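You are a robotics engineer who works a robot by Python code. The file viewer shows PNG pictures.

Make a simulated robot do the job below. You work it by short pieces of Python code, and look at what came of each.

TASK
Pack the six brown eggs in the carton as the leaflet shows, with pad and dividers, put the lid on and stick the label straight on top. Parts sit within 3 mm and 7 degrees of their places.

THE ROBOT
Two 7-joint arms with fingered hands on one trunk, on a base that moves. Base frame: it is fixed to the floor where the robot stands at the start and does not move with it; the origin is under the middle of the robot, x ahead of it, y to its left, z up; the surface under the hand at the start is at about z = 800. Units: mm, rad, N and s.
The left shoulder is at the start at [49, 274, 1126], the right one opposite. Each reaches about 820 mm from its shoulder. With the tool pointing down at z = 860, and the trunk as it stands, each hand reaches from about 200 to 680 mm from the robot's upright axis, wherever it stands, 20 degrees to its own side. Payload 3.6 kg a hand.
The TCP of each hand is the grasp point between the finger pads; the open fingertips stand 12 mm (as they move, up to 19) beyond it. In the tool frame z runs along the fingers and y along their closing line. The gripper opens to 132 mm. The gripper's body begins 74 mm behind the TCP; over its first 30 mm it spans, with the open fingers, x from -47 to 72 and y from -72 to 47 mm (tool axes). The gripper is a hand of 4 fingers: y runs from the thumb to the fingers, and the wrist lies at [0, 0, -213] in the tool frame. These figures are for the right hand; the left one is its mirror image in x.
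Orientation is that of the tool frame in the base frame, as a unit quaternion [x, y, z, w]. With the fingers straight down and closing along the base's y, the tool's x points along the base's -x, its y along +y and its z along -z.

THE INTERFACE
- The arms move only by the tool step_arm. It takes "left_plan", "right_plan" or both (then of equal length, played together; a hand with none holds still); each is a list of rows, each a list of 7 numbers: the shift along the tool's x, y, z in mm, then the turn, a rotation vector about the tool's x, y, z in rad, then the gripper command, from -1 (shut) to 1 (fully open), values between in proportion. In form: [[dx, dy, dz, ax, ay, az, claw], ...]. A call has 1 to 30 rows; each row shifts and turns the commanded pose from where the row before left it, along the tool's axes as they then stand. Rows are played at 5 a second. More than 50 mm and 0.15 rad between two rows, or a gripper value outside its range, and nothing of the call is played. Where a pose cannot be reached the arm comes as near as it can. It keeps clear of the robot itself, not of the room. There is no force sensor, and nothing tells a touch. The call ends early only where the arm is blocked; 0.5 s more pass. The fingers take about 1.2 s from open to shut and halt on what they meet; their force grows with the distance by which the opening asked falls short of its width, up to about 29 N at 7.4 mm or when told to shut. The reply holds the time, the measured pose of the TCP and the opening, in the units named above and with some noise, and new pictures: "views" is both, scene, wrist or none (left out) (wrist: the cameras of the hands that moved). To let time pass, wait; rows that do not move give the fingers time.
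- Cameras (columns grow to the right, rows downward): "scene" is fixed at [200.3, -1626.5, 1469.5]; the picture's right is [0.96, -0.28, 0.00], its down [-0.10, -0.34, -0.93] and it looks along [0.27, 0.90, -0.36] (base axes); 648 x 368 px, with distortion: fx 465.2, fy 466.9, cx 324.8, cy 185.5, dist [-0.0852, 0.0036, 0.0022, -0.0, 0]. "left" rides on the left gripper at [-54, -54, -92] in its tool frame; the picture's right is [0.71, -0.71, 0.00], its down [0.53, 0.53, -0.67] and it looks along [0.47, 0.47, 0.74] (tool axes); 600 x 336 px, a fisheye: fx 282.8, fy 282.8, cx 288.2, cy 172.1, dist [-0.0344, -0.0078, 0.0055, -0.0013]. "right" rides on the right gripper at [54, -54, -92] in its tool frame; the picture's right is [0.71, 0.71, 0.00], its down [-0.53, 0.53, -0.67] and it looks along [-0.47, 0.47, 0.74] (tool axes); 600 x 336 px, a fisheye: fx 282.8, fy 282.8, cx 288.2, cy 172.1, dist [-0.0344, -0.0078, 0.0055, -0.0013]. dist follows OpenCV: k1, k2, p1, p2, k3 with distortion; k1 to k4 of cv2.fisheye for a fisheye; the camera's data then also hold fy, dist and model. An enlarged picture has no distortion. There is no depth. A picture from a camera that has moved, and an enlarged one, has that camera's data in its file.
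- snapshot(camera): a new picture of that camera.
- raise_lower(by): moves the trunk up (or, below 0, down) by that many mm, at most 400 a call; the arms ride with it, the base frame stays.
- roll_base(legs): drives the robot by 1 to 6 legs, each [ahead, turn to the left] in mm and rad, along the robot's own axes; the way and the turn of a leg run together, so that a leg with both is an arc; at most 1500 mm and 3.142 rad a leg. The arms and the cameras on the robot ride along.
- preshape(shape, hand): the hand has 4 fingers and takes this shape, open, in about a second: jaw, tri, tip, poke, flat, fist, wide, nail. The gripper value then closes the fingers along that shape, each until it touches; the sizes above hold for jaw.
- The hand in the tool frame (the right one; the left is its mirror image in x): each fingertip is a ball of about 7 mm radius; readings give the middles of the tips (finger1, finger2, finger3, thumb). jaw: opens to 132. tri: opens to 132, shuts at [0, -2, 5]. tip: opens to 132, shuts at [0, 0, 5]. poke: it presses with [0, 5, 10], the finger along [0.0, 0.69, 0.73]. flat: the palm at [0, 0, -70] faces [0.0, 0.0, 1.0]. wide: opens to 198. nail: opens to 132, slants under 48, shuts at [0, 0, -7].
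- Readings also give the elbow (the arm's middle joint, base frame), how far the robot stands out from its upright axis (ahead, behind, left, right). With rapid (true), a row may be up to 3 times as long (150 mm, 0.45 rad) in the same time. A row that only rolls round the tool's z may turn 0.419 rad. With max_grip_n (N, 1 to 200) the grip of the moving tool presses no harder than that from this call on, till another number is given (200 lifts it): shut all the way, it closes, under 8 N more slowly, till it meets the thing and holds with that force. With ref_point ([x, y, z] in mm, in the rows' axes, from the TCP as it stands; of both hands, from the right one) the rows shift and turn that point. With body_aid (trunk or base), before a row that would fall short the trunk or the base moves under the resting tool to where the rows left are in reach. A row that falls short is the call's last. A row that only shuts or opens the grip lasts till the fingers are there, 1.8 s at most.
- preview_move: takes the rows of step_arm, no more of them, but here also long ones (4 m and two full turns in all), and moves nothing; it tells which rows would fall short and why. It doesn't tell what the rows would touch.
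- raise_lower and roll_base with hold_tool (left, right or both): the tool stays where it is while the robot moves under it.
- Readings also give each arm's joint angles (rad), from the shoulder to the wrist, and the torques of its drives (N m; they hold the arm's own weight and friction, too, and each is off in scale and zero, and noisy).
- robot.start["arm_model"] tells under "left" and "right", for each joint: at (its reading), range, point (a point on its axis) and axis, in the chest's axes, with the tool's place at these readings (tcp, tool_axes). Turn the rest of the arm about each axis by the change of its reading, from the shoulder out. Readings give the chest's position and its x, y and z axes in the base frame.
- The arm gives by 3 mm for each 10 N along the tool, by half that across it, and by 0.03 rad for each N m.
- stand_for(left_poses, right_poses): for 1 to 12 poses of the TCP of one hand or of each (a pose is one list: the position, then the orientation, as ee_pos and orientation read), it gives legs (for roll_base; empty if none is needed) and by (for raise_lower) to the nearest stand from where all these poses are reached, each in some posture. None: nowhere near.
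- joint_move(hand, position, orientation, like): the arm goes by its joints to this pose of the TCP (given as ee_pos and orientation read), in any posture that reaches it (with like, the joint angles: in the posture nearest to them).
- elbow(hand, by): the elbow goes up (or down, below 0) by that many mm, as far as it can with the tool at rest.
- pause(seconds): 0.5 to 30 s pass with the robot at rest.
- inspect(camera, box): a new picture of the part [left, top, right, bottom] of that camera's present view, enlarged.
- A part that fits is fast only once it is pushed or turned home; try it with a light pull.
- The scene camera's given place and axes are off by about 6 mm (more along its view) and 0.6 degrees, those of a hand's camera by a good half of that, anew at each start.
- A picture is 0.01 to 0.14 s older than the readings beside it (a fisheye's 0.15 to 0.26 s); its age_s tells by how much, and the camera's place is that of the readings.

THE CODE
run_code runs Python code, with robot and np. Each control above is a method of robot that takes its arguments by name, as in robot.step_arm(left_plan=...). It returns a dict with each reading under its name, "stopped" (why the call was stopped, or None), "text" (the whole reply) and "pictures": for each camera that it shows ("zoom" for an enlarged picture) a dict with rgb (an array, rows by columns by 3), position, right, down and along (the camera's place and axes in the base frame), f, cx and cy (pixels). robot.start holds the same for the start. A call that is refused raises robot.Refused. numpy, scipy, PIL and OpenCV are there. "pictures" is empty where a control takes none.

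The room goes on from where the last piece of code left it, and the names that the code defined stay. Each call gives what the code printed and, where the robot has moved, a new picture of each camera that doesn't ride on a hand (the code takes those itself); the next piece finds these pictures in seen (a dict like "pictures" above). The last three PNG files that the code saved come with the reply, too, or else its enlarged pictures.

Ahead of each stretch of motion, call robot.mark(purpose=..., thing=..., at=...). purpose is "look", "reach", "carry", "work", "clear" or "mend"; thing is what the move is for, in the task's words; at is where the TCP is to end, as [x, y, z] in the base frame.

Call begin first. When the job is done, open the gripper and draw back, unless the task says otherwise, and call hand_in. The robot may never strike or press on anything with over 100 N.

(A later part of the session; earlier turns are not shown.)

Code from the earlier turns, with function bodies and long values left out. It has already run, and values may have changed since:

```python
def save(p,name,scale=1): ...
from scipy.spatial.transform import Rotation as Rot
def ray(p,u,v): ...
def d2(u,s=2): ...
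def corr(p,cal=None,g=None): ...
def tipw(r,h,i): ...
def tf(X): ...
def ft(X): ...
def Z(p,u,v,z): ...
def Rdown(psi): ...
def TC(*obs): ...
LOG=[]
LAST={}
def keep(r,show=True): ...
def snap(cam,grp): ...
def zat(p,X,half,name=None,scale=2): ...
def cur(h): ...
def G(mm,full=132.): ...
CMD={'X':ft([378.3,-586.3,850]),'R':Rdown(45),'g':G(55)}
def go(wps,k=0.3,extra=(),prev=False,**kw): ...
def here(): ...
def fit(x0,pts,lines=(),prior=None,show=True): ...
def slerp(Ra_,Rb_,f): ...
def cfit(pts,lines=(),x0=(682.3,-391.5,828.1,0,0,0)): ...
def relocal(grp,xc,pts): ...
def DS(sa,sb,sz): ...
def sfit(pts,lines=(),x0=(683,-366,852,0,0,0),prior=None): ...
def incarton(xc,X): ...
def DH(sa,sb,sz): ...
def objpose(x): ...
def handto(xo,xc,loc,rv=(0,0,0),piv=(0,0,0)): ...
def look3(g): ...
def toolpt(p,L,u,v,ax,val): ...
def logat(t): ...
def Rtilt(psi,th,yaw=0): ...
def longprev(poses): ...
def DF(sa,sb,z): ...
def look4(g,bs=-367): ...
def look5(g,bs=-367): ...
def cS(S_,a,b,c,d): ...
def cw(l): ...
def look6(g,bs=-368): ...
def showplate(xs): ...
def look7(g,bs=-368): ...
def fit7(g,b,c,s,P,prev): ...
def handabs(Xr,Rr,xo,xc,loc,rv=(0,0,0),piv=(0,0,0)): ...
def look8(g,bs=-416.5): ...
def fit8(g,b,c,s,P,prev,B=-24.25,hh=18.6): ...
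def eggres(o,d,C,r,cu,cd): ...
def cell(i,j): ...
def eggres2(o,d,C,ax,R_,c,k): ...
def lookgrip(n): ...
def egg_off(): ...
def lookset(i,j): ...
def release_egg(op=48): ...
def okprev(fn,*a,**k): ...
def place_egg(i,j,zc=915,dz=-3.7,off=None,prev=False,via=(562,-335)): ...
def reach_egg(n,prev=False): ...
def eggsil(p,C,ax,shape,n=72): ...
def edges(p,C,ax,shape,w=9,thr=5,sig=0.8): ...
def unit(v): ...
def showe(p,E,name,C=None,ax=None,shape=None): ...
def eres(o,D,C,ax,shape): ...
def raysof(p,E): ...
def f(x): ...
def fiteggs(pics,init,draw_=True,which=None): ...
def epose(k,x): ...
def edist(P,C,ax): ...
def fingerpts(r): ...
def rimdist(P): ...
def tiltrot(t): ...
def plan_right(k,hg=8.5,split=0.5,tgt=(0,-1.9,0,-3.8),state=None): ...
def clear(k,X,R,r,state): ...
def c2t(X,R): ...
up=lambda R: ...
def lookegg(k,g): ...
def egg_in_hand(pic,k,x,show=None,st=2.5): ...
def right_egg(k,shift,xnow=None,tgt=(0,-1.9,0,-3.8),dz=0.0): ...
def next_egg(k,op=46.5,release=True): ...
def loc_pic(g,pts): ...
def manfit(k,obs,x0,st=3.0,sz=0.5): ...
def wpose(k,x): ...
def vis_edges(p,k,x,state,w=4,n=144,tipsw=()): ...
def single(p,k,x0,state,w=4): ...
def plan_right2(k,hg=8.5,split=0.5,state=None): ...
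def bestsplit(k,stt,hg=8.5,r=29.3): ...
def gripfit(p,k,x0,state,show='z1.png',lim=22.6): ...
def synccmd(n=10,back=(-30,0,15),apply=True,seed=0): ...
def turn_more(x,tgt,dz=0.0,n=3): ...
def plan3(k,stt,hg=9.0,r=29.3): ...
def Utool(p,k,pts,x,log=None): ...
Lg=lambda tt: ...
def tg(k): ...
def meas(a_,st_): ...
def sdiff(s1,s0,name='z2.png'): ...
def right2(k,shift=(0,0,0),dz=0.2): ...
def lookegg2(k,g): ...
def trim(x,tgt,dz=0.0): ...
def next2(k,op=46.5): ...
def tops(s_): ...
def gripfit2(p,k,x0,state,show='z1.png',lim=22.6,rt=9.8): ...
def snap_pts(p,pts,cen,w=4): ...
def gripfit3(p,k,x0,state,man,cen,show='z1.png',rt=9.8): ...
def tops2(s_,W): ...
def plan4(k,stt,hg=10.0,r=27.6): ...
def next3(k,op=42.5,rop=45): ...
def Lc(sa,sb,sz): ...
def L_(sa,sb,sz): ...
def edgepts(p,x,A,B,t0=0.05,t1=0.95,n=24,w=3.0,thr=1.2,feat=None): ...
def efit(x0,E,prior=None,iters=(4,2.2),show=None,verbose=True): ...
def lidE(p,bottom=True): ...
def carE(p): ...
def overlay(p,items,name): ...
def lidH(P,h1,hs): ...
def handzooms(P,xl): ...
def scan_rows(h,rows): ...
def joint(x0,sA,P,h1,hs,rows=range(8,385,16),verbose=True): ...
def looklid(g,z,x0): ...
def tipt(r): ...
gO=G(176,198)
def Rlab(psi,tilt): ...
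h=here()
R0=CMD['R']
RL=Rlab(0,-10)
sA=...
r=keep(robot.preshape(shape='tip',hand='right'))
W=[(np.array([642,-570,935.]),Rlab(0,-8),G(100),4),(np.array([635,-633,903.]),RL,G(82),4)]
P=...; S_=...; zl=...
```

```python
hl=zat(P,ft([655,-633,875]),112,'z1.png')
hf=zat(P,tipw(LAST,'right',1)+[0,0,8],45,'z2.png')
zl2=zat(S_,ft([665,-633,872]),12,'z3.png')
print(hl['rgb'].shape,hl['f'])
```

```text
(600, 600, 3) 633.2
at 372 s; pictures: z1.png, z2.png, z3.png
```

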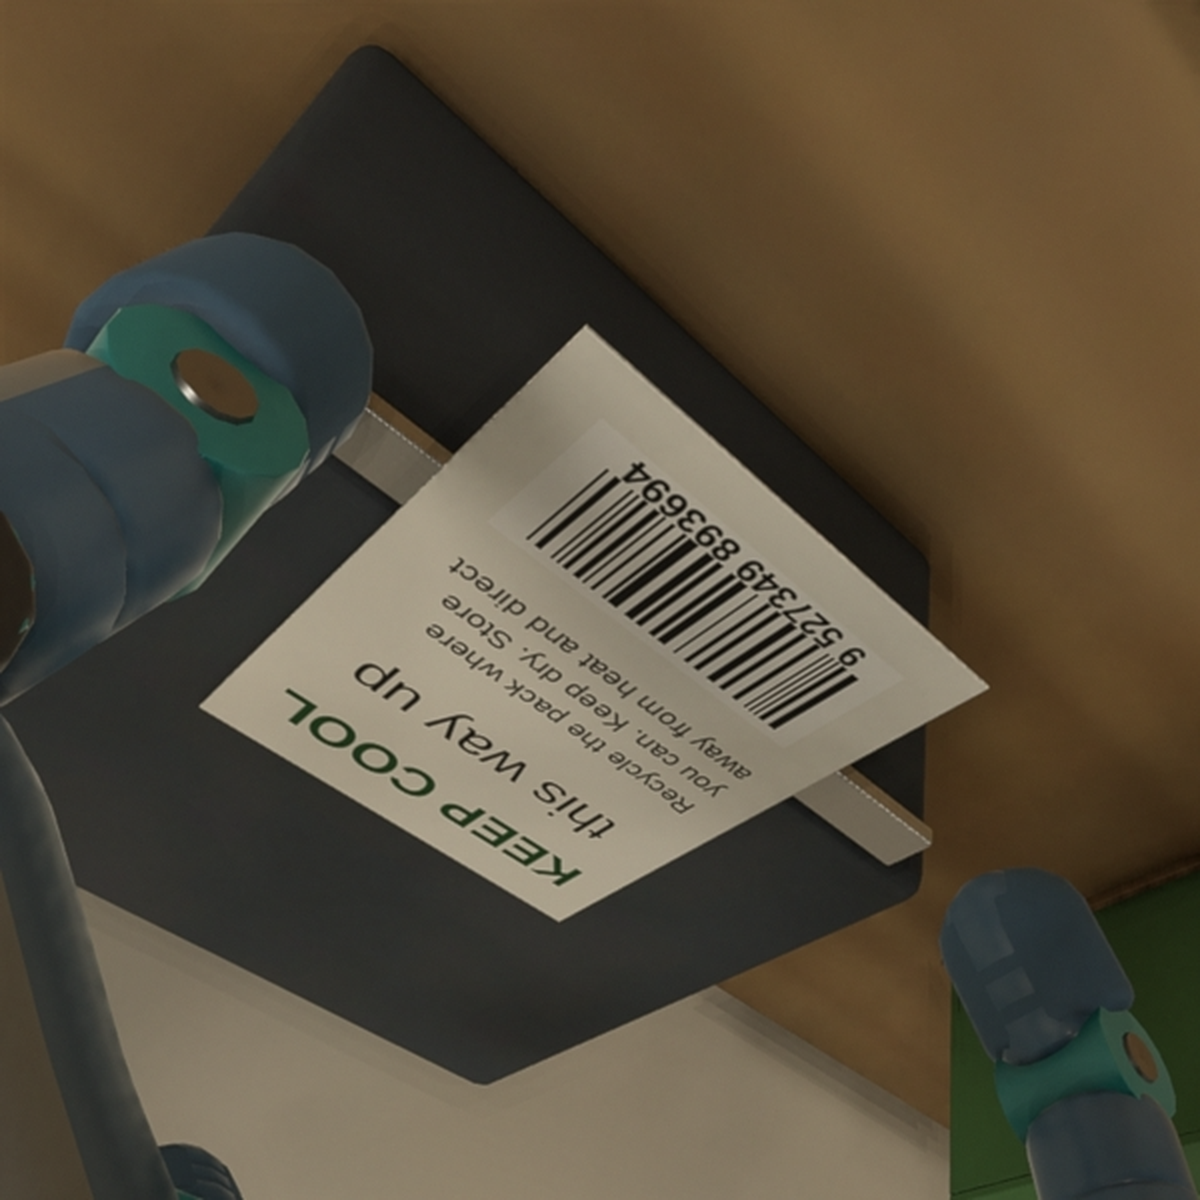

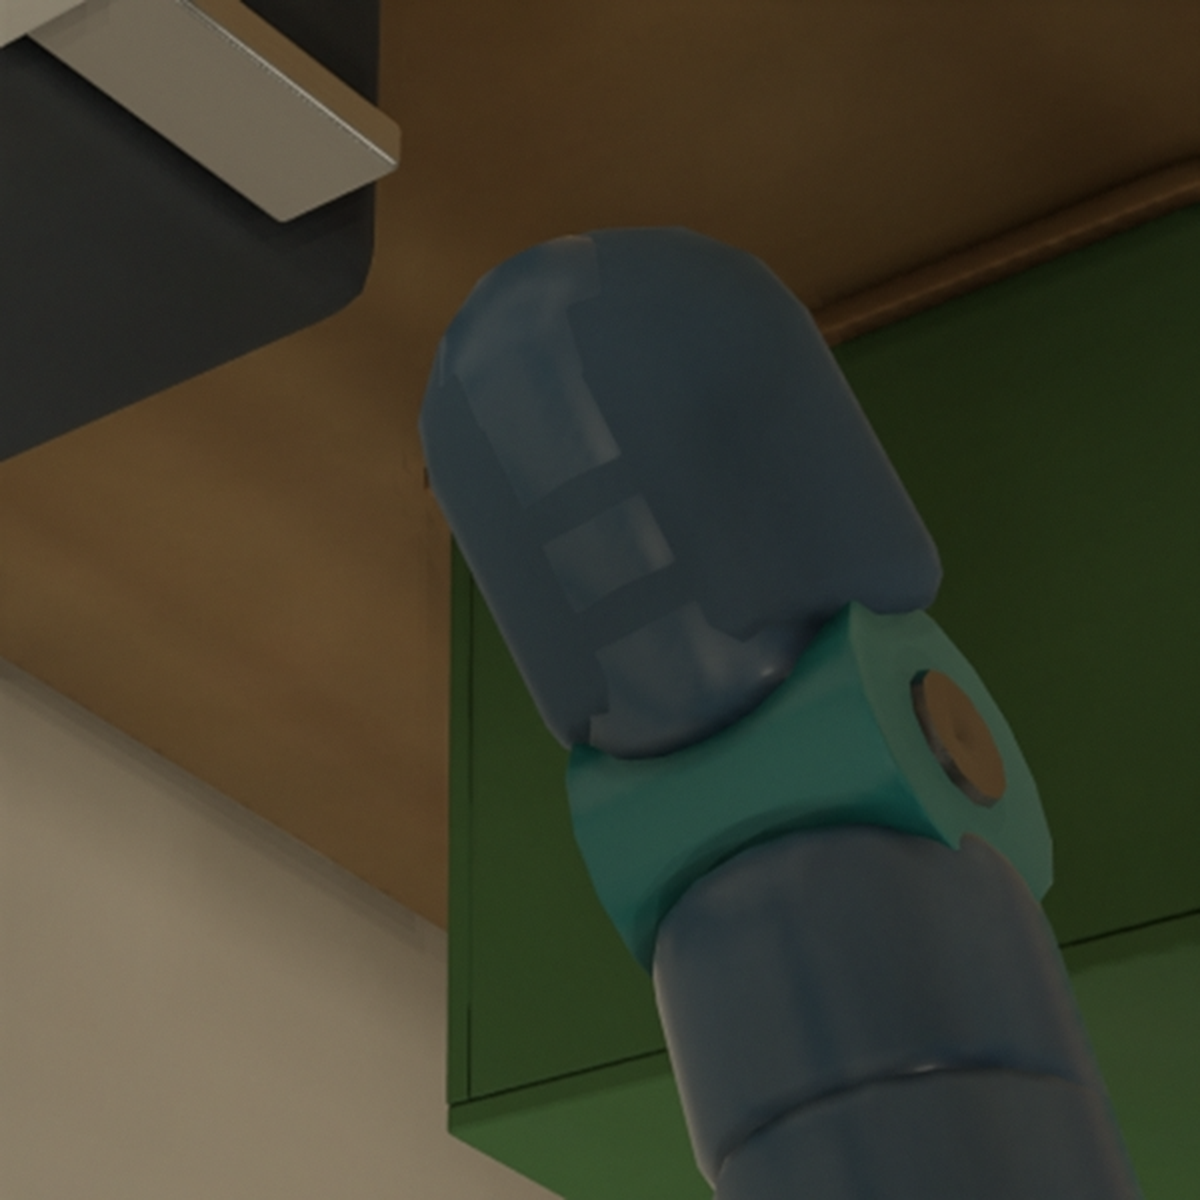

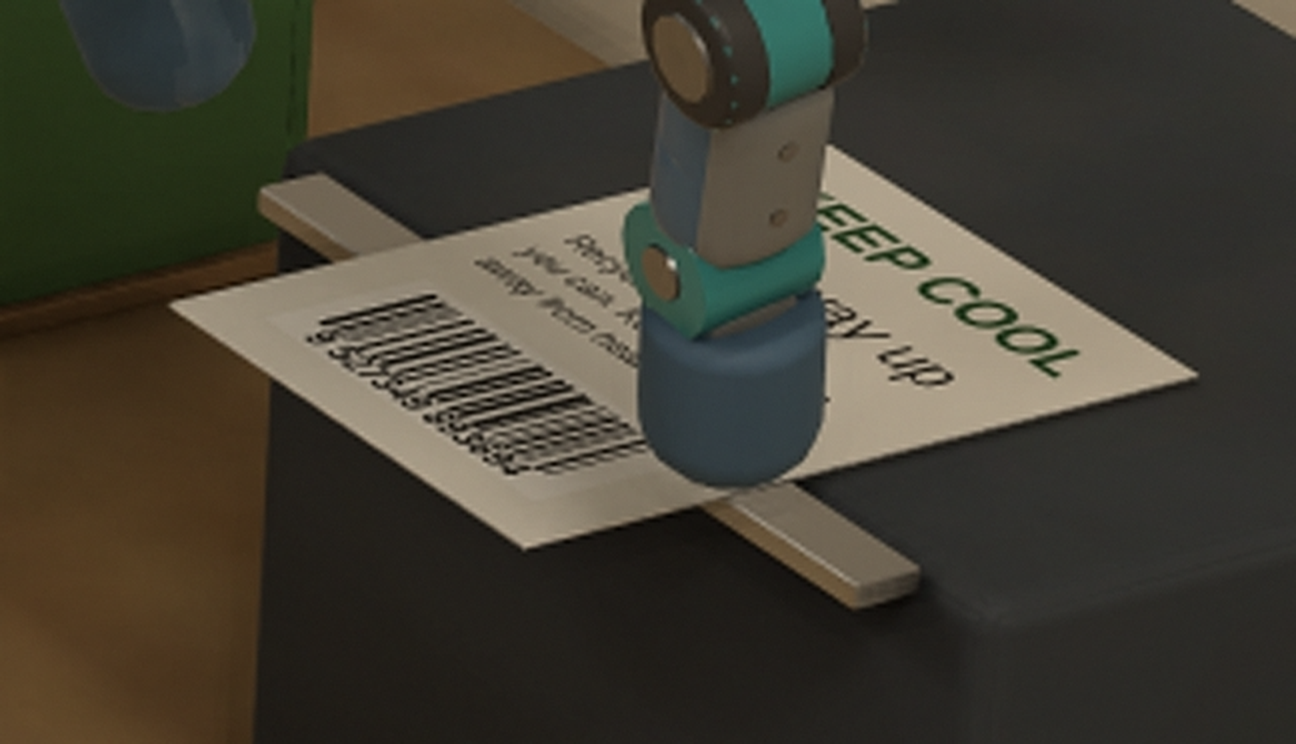

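```python
lc=lambda sa,sb:(lambda x:(sa*x[6],sb*x[7],0))
pts=[(hl,587,325,lc(-1,-1)),(hl,990,687,lc(-1,1)),(hl,559,922,lc(1,1)),(hl,199,706,lc(1,-1)),
     (zl2,170,305,lc(-1,1)),(zl2,526,549,lc(-1,-1)),(zl2,1198,376,lc(1,-1)),(zl,320,389,lc(-1,1)),(zl,599,579,lc(-1,-1)),(zl,1122,444,lc(1,-1))]
xl=fit([666.5,-633.2,875.7,0,0,0,40,30],pts)
xl2=fit([666.5,-633.2,875.7,0,0,0,40,30],pts[:4],prior=lambda x:[(x[6]-40)/.05,(x[7]-30)/.05])
xl3=fit([666.5,-633.2,875.7,0,0,0,40,30],pts[:4],prior=lambda x:[(x[6]-40)/.05,(x[7]-30)/.05,x[3]/2,x[4]/2])
for z in (874.5,875.5):
    print(z,'bar hand',[tf(Z(hl,u,v,z)).round(1) for u,v in [(367,407),(931,843),(889,865)]],'\n scene',[tf(Z(zl2,u,v,z)).round(1) for u,v in [(260,190),(322,175),(857,590),(918,568)]])
print([tf(tipw(LAST,'right',i)).round(1) for i in range(4)])
overlay(zl,[(tipw(LAST,'right',i),(255,0,0)) for i in range(4)],'z1.png')
overlay(hl,[(tipw(LAST,'right',i),(255,0,0)) for i in range(4)],'z2.png')
```

```text
fit [ 668.27 -632.56  874.6     2.45  -11.2     5.96   39.93   30.39] 
 res [-1.3  0.6 -3.1 -0.1  0.3 -0.8  0.4 -1.1 -0.9 -0.3 -0.9  0.5  0.1 -0.8  0.1 -0.2 -0.6  0.6  0.6 -0.4] 
 sd [0.21 0.23 0.2  5.35 4.3  4.37 0.18 0.19]
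fit [ 666.71 -633.26  876.35    1.93   -3.39    8.68   40.     30.  ] 
 res [ 0.  -0.1 -0.1  0.1  0.1 -0.1 -0.   0.1  0.  -0. ] 
 sd [0.36 0.22 0.41 6.45 5.36 2.94 0.05 0.05]
fit [ 666.58 -633.33  876.48    0.12   -0.39    8.83   40.     30.  ] 
 res [-0.2  0.1  0.2  0.3  0.2 -0.5 -0.1 -0.   0.1 -0.1  0.1 -0.2] 
 sd [0.3  0.19 0.37 1.92 1.93 2.72 0.05 0.05]
874.5 bar hand [array([ 652. , -672.4,  874.5]), array([ 651.2, -583.1,  874.5]), array([ 658.8, -582.6,  874.5])] 
 scene [array([ 650.9, -584.6,  874.5]), array([ 658.5, -584.5,  874.5]), array([ 651.3, -685.1,  874.5]), array([ 659.3, -684. ,  874.5])]
875.5 bar hand [array([ 651.2, -672.5,  875.5]), array([ 650.3, -584.1,  875.5]), array([ 658. , -583.6,  875.5])] 
 scene [array([ 649.7, -586.4,  875.5]), array([ 657.3, -586.2,  875.5]), array([ 650.1, -686.7,  875.5]), array([ 658. , -685.6,  875.5])]
[array([ 539.8, -633.5,  895.2]), array([ 636.4, -590.2,  898.4]), array([ 726.6, -632.9,  927. ]), array([ 636.5, -680.3,  897.1])]
at 372 s; pictures: z1.png, z2.png
```

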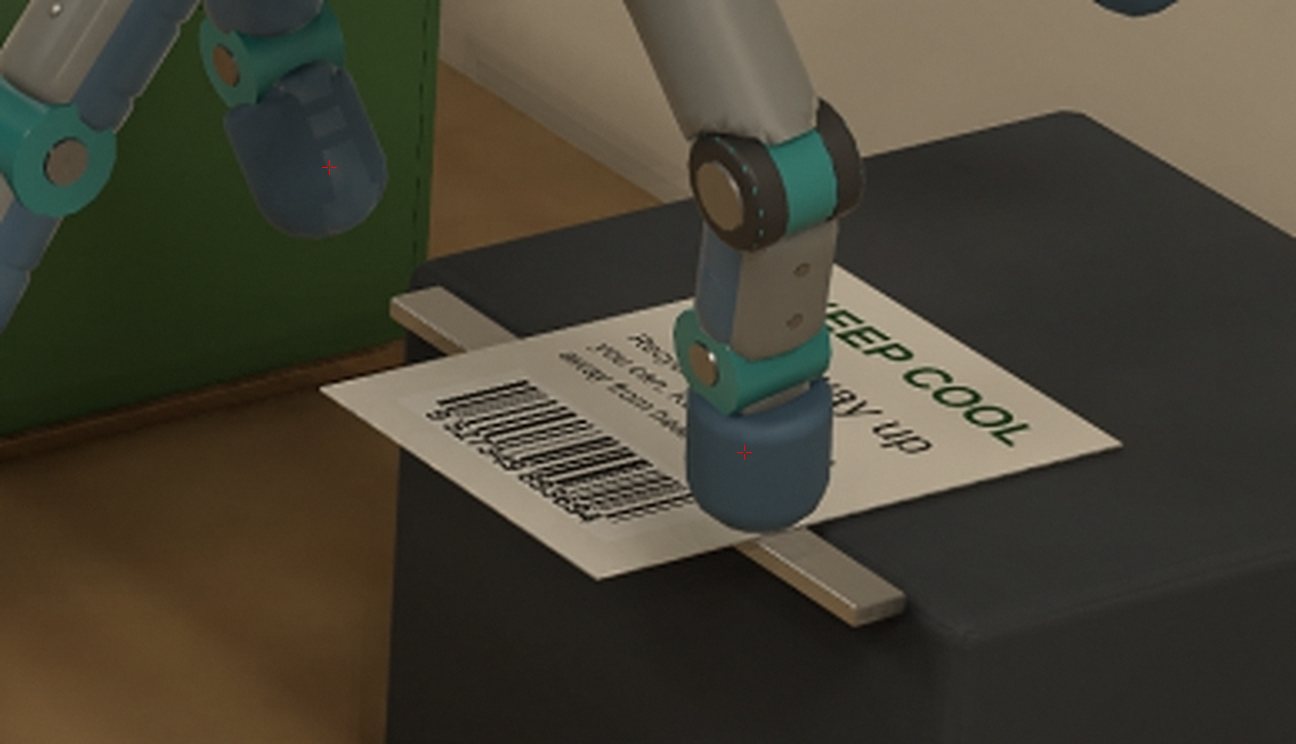

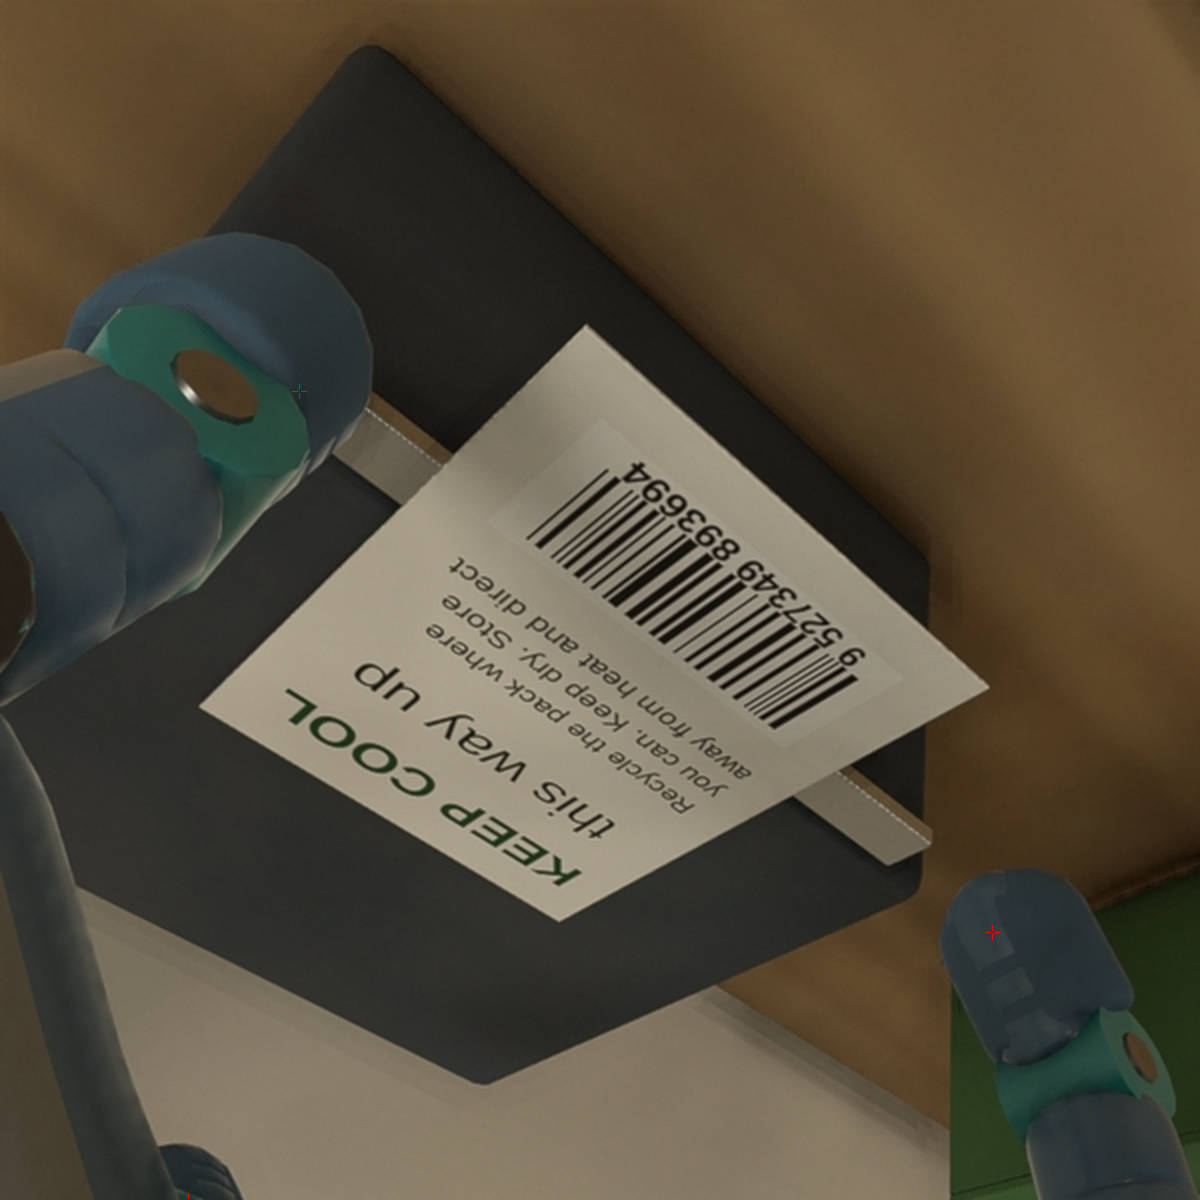

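```python
RL=Rlab(0.5,-10)
h=here(); Xr=tf(cur('right')[0]); print(h,Xr)
tgt=np.array([638.0,-632.6,881.0])+(h-Xr)
robot.mark(purpose='reach',thing='label',at=list(map(float,ft(tgt))))
go([(tgt+[-0.8,0,9],RL,CMD['g'],2),(tgt,RL,CMD['g'],3)],extra=(CMD['g'],CMD['g']),k=0.3)
print(LAST['right_fingertips'],[tf(tipw(LAST,'right',i)).round(1) for i in (1,3)])
P=snap('right','lab2'); hl=zat(P,ft([650,-633,875]),140,'z1.png')
S_=snap('scene','s'); zl=zat(S_,ft([655,-633,878]),13,'z2.png')
```

```text
[ 635.03 -633.14  903.  ] [ 635.1  -633.47  903.  ]
dev [1.01 0.47 0.6 ] [-1.5  5.7  0.4]
right tcp [ 638.94 -631.8   881.6 ] psi 0.53 zaxis [ 168.    0. -986.] gap 81.9 q [0.815, 1.031, -0.866, 0.944, -1.784, 1.18, 1.569] el [ 319.4  -604.79 1160.3 ] t 373.6
[[95.8, -0.7, -9.2], [0.6, 46.6, 4.9], [-94.3, 0.4, -7.9], [0.5, -47.5, 5.8]] [array([ 638.7, -585.2,  876.6]), array([ 639.9, -679.3,  875.9])]
at 374 s; pictures: scene, z1.png, z2.png
```

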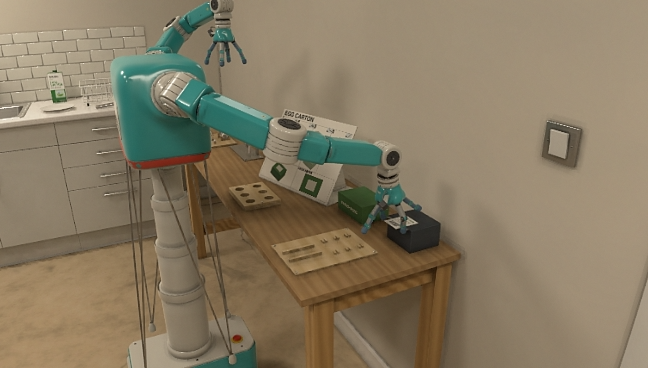

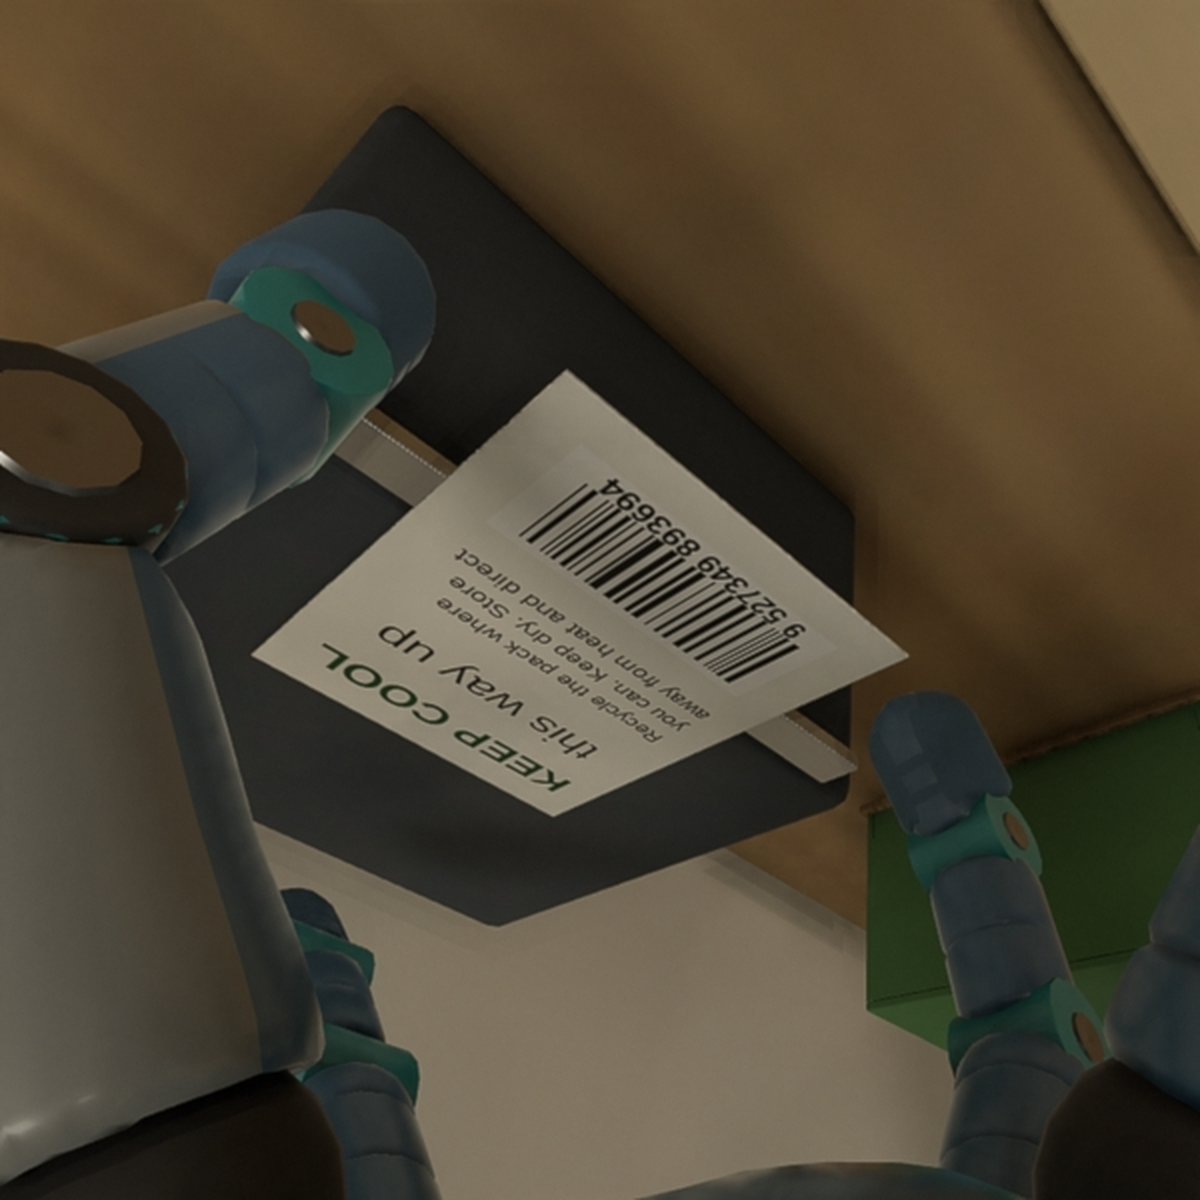

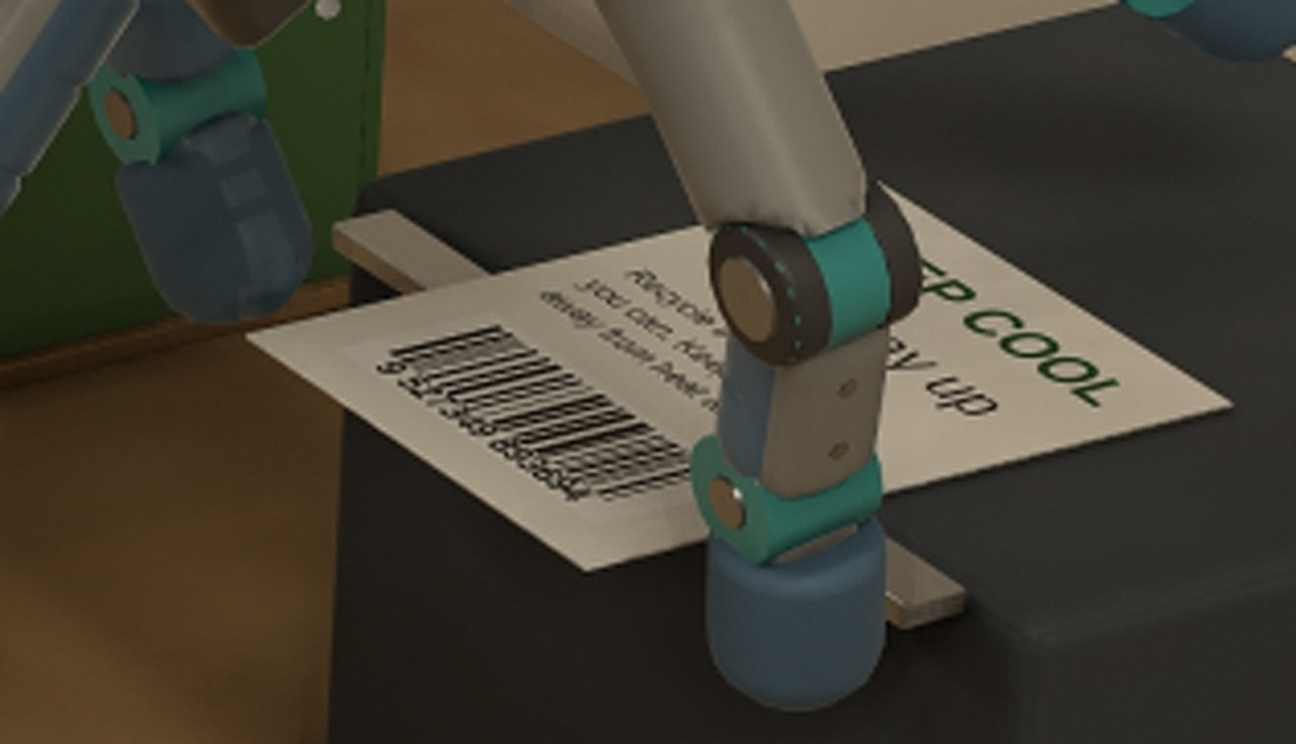

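```python
def intool(X,r=None):
    r=r or LAST; return Rot.from_quat(r['right_orientation']).inv().apply(X-np.array(r['right_ee_pos']))
ph=[(hl,567,370,lc(-1,-1)),(hl,910,656,lc(-1,1)),(hl,554,817,lc(1,1)),(hl,251,657,lc(1,-1))]
sz=lambda x:[(x[6]-40)/.05,(x[7]-30)/.05]
xa=fit(xl3,ph,prior=lambda x:sz(x)+[x[3]/3,x[4]/3])
print('cam',tf(corr(hl)['position']), tf(np.array(LAST['right_ee_pos'])+Rot.from_quat(LAST['right_orientation']).apply([55.4,-53.5,-87.2])))
ps=[(zl,246,337,lc(-1,1)),(zl,588,571,lc(-1,-1)),(zl,1235,405,lc(1,-1)),(zl,878,182,lc(1,1))]
xs=fit(xa,ps,prior=lambda x:sz(x)+[x[3]/1,x[4]/1,(x[1]-xa[1])/.05])
def atb(p,u,v,b):
    o,d=ray(corr(p),d2(u),d2(v)); o,d=tf(o),tf(d); return o+d*(b-o[1])/d[1]
print(atb(zl,797,622,-632.3-48.7),atb(zl,230,241,-632.3+48.2))
for nm,(u,v),(u2,v2) in [('thumb axle',(324,328),(728,503)),('finger axle',(1016,828),(120,113))]:
    print(nm,TC([(hl,u,v),(zl,u2,v2)]))
```

```text
fit [ 666.85 -633.36  876.11   -0.24   -1.36    9.21   40.     29.99] 
 res [-0.4  0.2  0.4  0.2  0.  -0.1  0.1 -0.6  0.1 -0.1 -0.1 -0.5] 
 sd [0.38 0.24 0.37 2.77 2.98 3.47 0.05 0.05]
cam [ 568.72 -688.12  957.14] [ 570.17 -685.83  958.33]
fit [ 667.79 -633.36  874.84    0.22   -0.31   12.39   40.02   30.01] 
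 res [ 0.5  0.   0.2 -1.3 -0.7 -0.  -0.1  1.5  0.4  0.3  0.2 -0.3 -0. ] 
 sd [0.15 0.05 0.16 1.02 1.04 2.9  0.05 0.05]
[ 641.17 -681.    873.62] [ 638.33 -584.1   875.19]
Traceback (most recent call last):
  File "code263", line 13, in <module>
    print(nm,TC([(hl,u,v),(zl,u2,v2)]))
             ~~^^^^^^^^^^^^^^^^^^^^^^^
  File "code10", line 7, in TC
    def TC(*obs): return tri([(corr(p),d2(u),d2(v)) for p,u,v in obs])
                                                        ^^^^^
ValueError: not enough values to unpack (expected 3, got 2)
at 374 s; pictures: none, as the robot has not moved
```

```python
g0=CMD['g']
go([(here()+[0,-0.8,-0.7],CMD['R'],G(74),2)],extra=(-1,-1,-1),k=0.0,max_grip_n=4)
print(LAST['right_fingertips'],[tf(tipw(LAST,'right',i)).round(1) for i in (1,3)])
P=snap('right','lab3'); hl=zat(P,ft([650,-633,875]),140,'z1.png')
S_=snap('scene','s'); zl=zat(S_,ft([655,-633,878]),13,'z2.png')
```

```text
dev [-1.08 -0.39 -0.98] [-1.   4.   0.3]
right tcp [ 637.15 -633.32  879.5 ] psi 0.53 zaxis [ 168.    0. -986.] gap 56.1 q [0.813, 1.031, -0.866, 0.941, -1.784, 1.178, 1.566] el [ 319.4  -604.79 1160.3 ] t 375.9
[[85.2, 0.7, -1.0], [-0.4, 35.4, 5.9], [-86.8, 0.3, -2.2], [-0.1, -34.0, 5.7]] [array([ 638.2, -597.9,  873.7]), array([ 638.5, -667.3,  873.9])]
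at 376 s; pictures: scene, z1.png, z2.png
```

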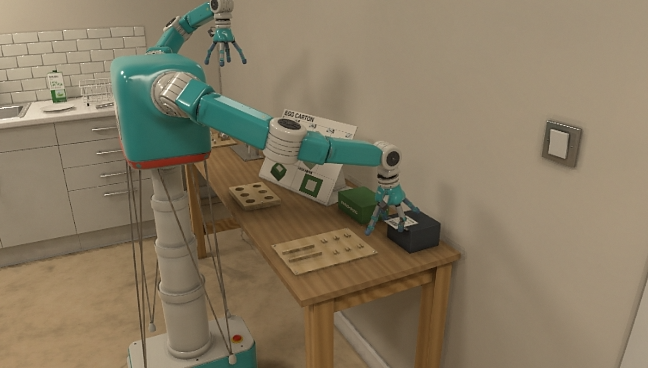

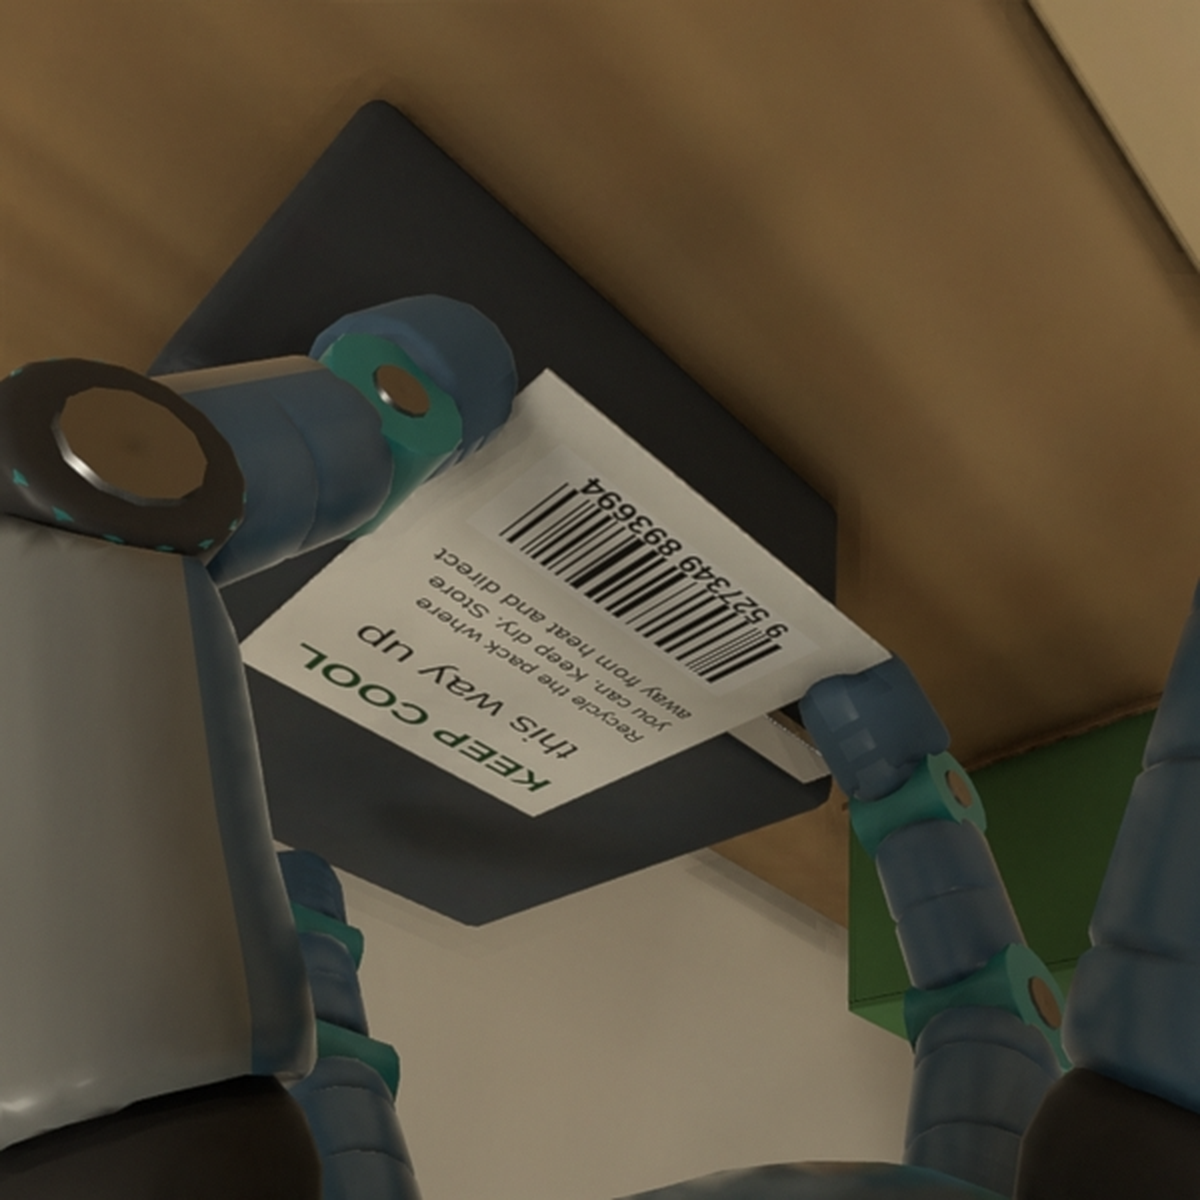

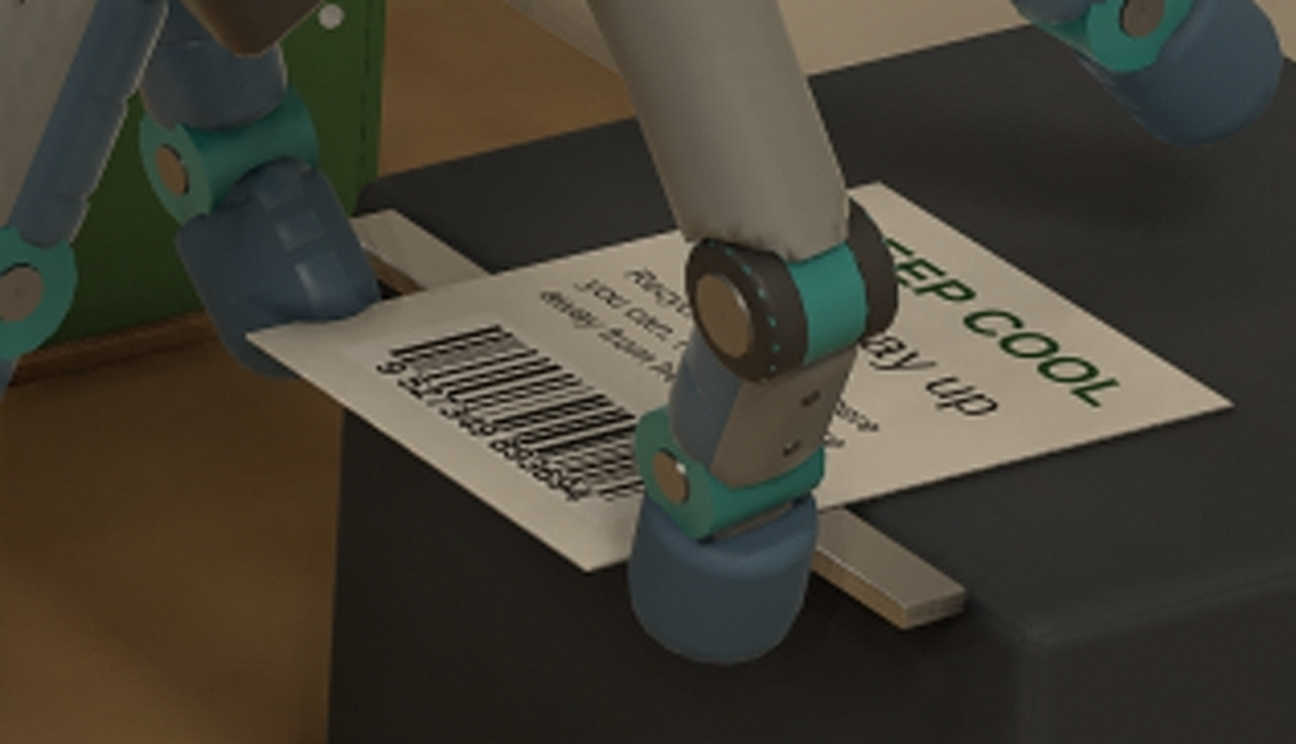

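```python
robot.mark(purpose='carry',thing='label',at=list(map(float,ft([683,-420,880]))))
go([(here()+[-5,0,6],CMD['R'],-1,4)],extra=(-1,-1),k=0.0)
print(LAST['right_fingertips'],[tf(tipw(LAST,'right',i)).round(1) for i in (1,3)],LAST['right_joint torques'],LOG[-2]['right_joint torques'])
P=snap('right','lab4'); hl=zat(P,ft([645,-633,881]),140,'z1.png')
S_=snap('scene','s'); zl=zat(S_,ft([655,-633,878]),13,'z2.png')
```

```text
dev [-0.07  0.01  0.02] [0.8 1.8 0.5]
right tcp [ 633.16 -632.92  886.5 ] psi 0.53 zaxis [ 170.    2. -985.] gap 48.2 q [0.803, 1.059, -0.86, 0.991, -1.78, 1.187, 1.59] el [ 314.94 -609.99 1164.7 ] t 377.3
[[85.1, -0.5, 0.6], [0.5, 30.7, 4.3], [-86.8, 0.3, -2.2], [-0.4, -28.5, 5.4]] [array([ 633.1, -602.2,  882.2]), array([ 634.7, -661.4,  881.2])] [12.25, 10.57, 2.36, -0.61, -0.45, 0.35, -0.14] [13.79, 10.04, 2.98, 0.28, -0.22, -0.01, -0.06]
at 377 s; pictures: scene, z1.png, z2.png
```

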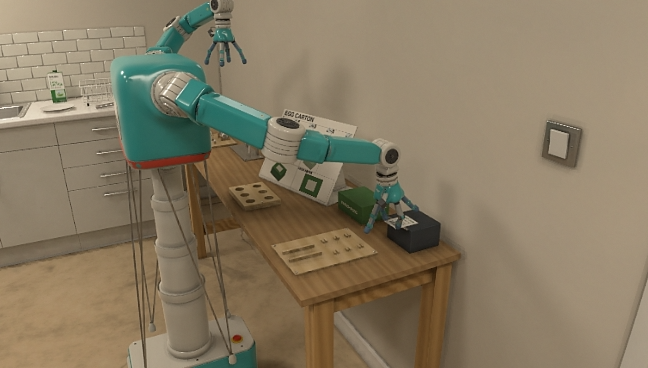

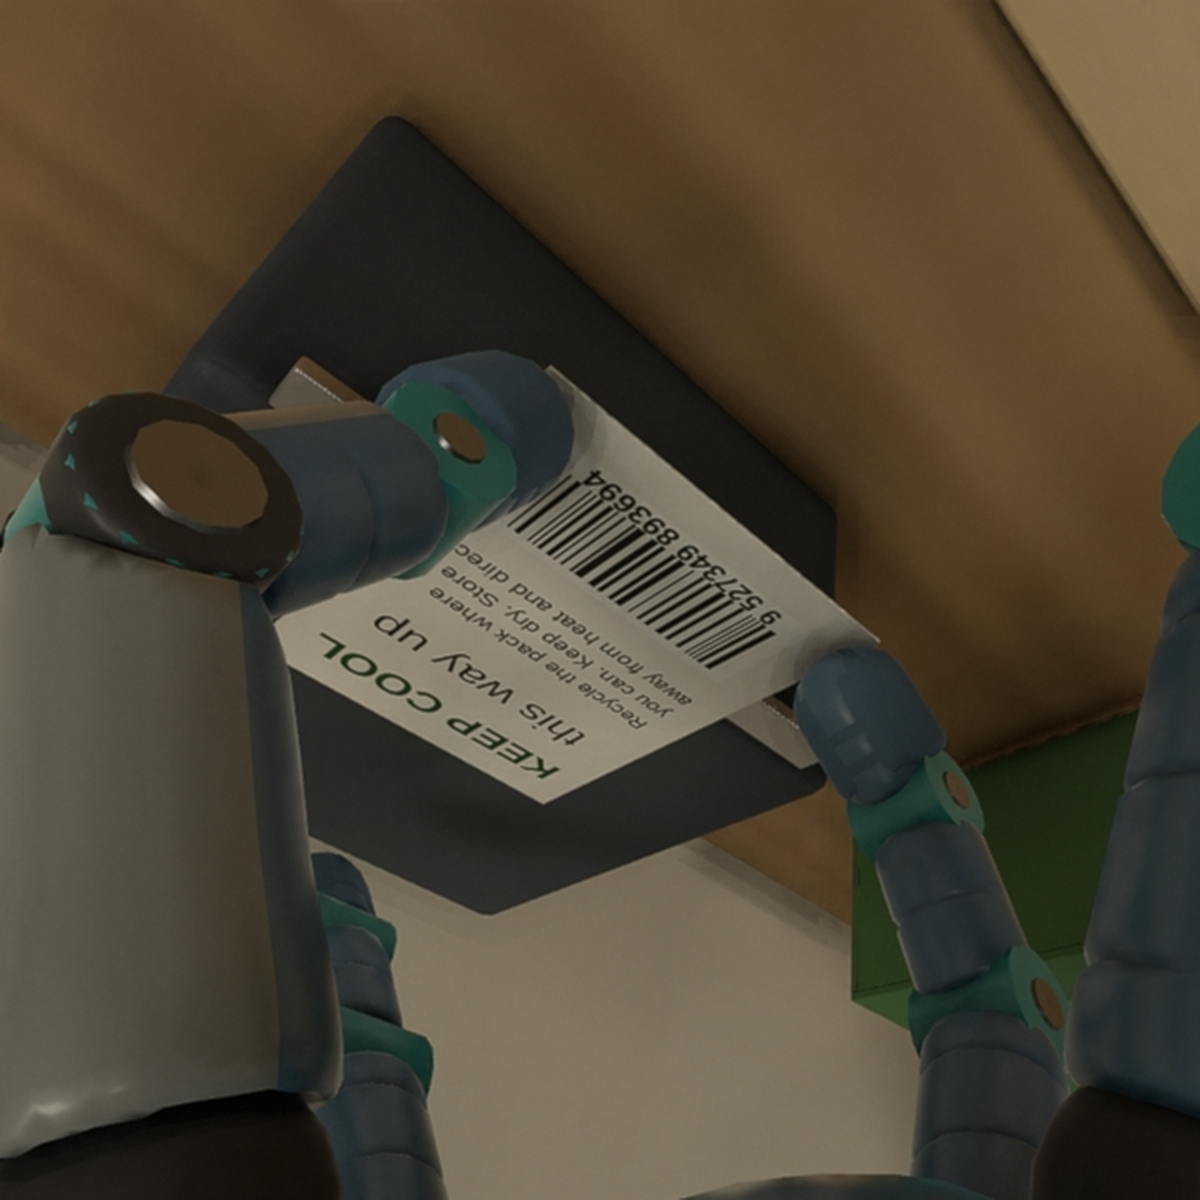

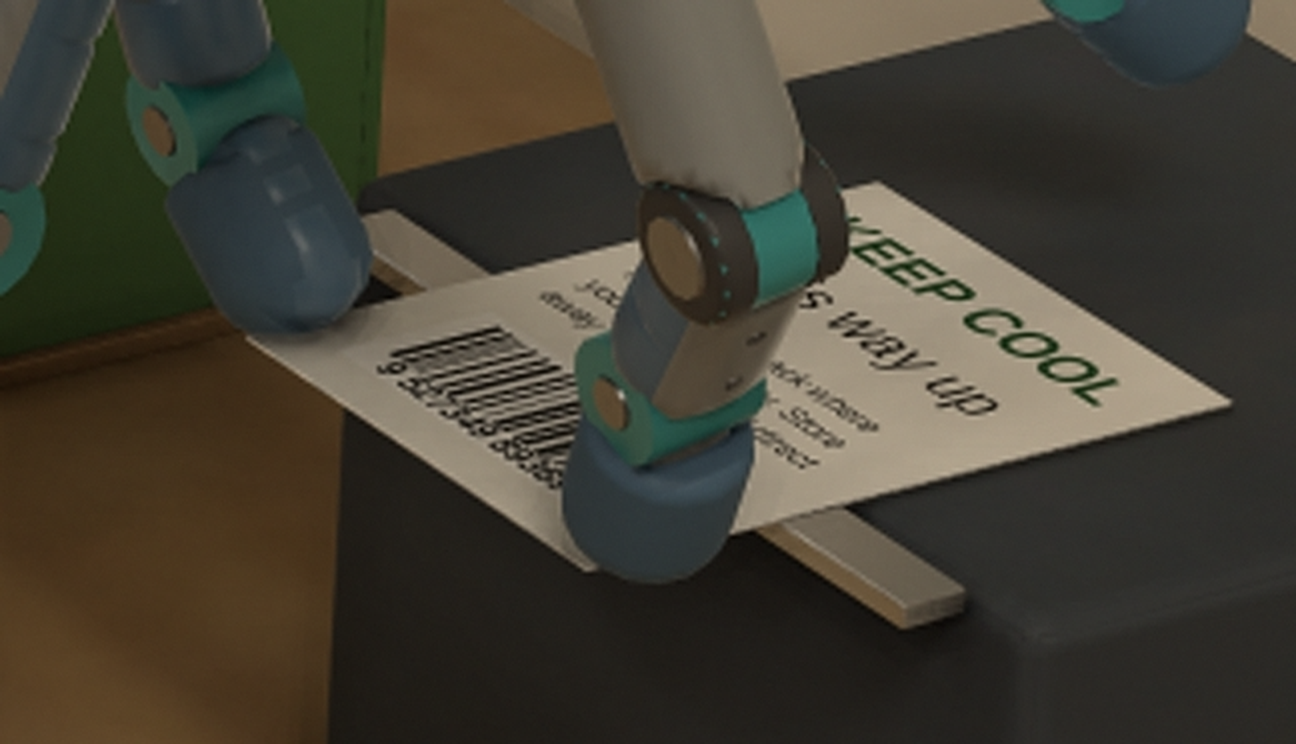

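```python
robot.mark(purpose='mend',thing='label (regrip tab)',at=list(map(float,ft([639,-633,880]))))
T0=here()+[5,0,-6]+[1.0,0,-0.3]
go([(here()+[0,0,1.5],CMD['R'],G(78),2),(here()+[2,0,0.5],CMD['R'],G(78),1),(T0,CMD['R'],G(78),3)],extra=(G(78),),k=0.0)
print(LAST['right_fingertips'],[tf(tipw(LAST,'right',i)).round(1) for i in (1,3)])
S_=snap('scene','s'); zl=zat(S_,ft([655,-633,878]),13,'z1.png')
```

```text
dev [-0.33  0.32 -0.38] [-1.   4.   0.3]
right tcp [ 638.9  -632.61  879.8 ] psi 0.53 zaxis [ 168.    0. -986.] gap 77.4 q [0.819, 1.026, -0.867, 0.932, -1.782, 1.178, 1.56] el [ 320.46 -603.96 1161.6 ] t 379.5
[[90.2, -0.1, -4.3], [0.3, 44.8, 4.8], [-96.5, 0.3, -8.5], [0.2, -45.3, 6.3]] [array([ 639. , -587.8,  875. ]), array([ 640.2, -677.9,  873.6])]
at 380 s; pictures: scene, z1.png
```

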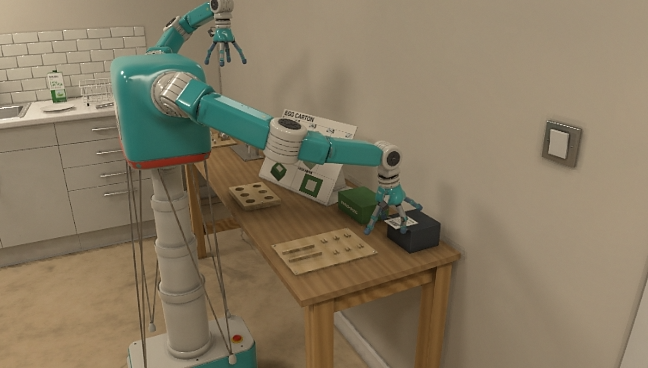

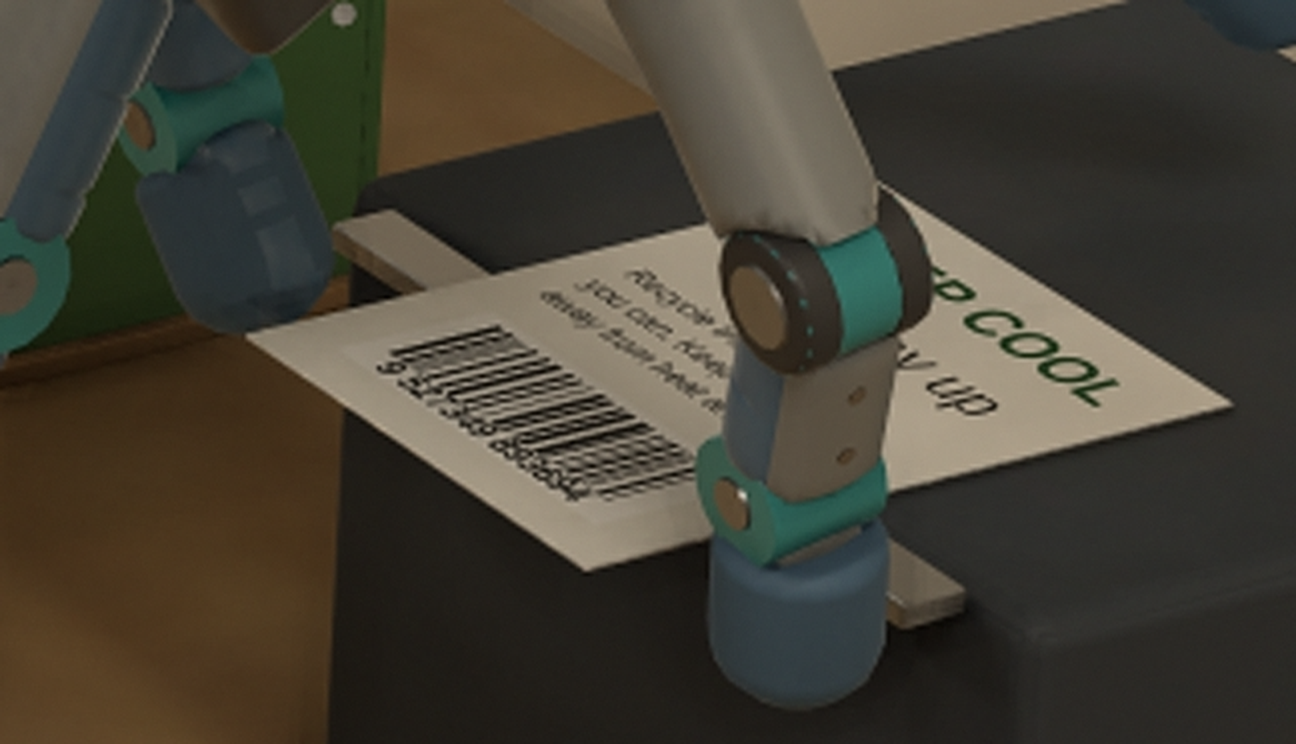

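```python
go([],extra=(-1,),k=0.0,max_grip_n=6)
print(LAST['right_fingertips'])
go([],extra=(-1,-1),k=0.0,max_grip_n=14)
print(LAST['right_fingertips'],[tf(tipw(LAST,'right',i)).round(1) for i in (1,3)],LAST['right_joint torques'])
P=snap('right','lab5'); hl=zat(P,ft([650,-633,875]),140,'z1.png')
S_=snap('scene','s'); zl=zat(S_,ft([655,-633,878]),13,'z2.png')
```

```text
dev [-0.48  0.04 -0.28] [-1.   4.   0.3]
right tcp [ 638.75 -632.89  879.9 ] psi 0.53 zaxis [ 168.    0. -986.] gap 45.9 q [0.817, 1.028, -0.866, 0.932, -1.782, 1.178, 1.56] el [ 320.46 -603.96 1161.6 ] t 381.2
[[88.2, -0.5, -3.2], [-0.4, 23.5, 1.5], [-90.1, -0.1, -3.3], [0.3, -24.6, 3.9]]
dev [-0.48  0.04 -0.28] [-1.   4.   0.3]
right tcp [ 638.75 -632.89  879.9 ] psi 0.53 zaxis [ 168.    0. -986.] gap 22.8 q [0.817, 1.028, -0.867, 0.932, -1.782, 1.178, 1.56] el [ 320.46 -603.96 1161.6 ] t 382.1
[[92.3, 0.3, -6.0], [0.3, 18.5, 5.3], [-95.5, 0.4, -9.5], [-0.7, -16.5, 5.0]] [array([ 639.2, -614.4,  874.6]), array([ 640.4, -649.4,  875.1])] [14.19, 9.79, 2.83, 0.58, 0.0, -0.09, -0.03]
at 382 s; pictures: scene, z1.png, z2.png
```

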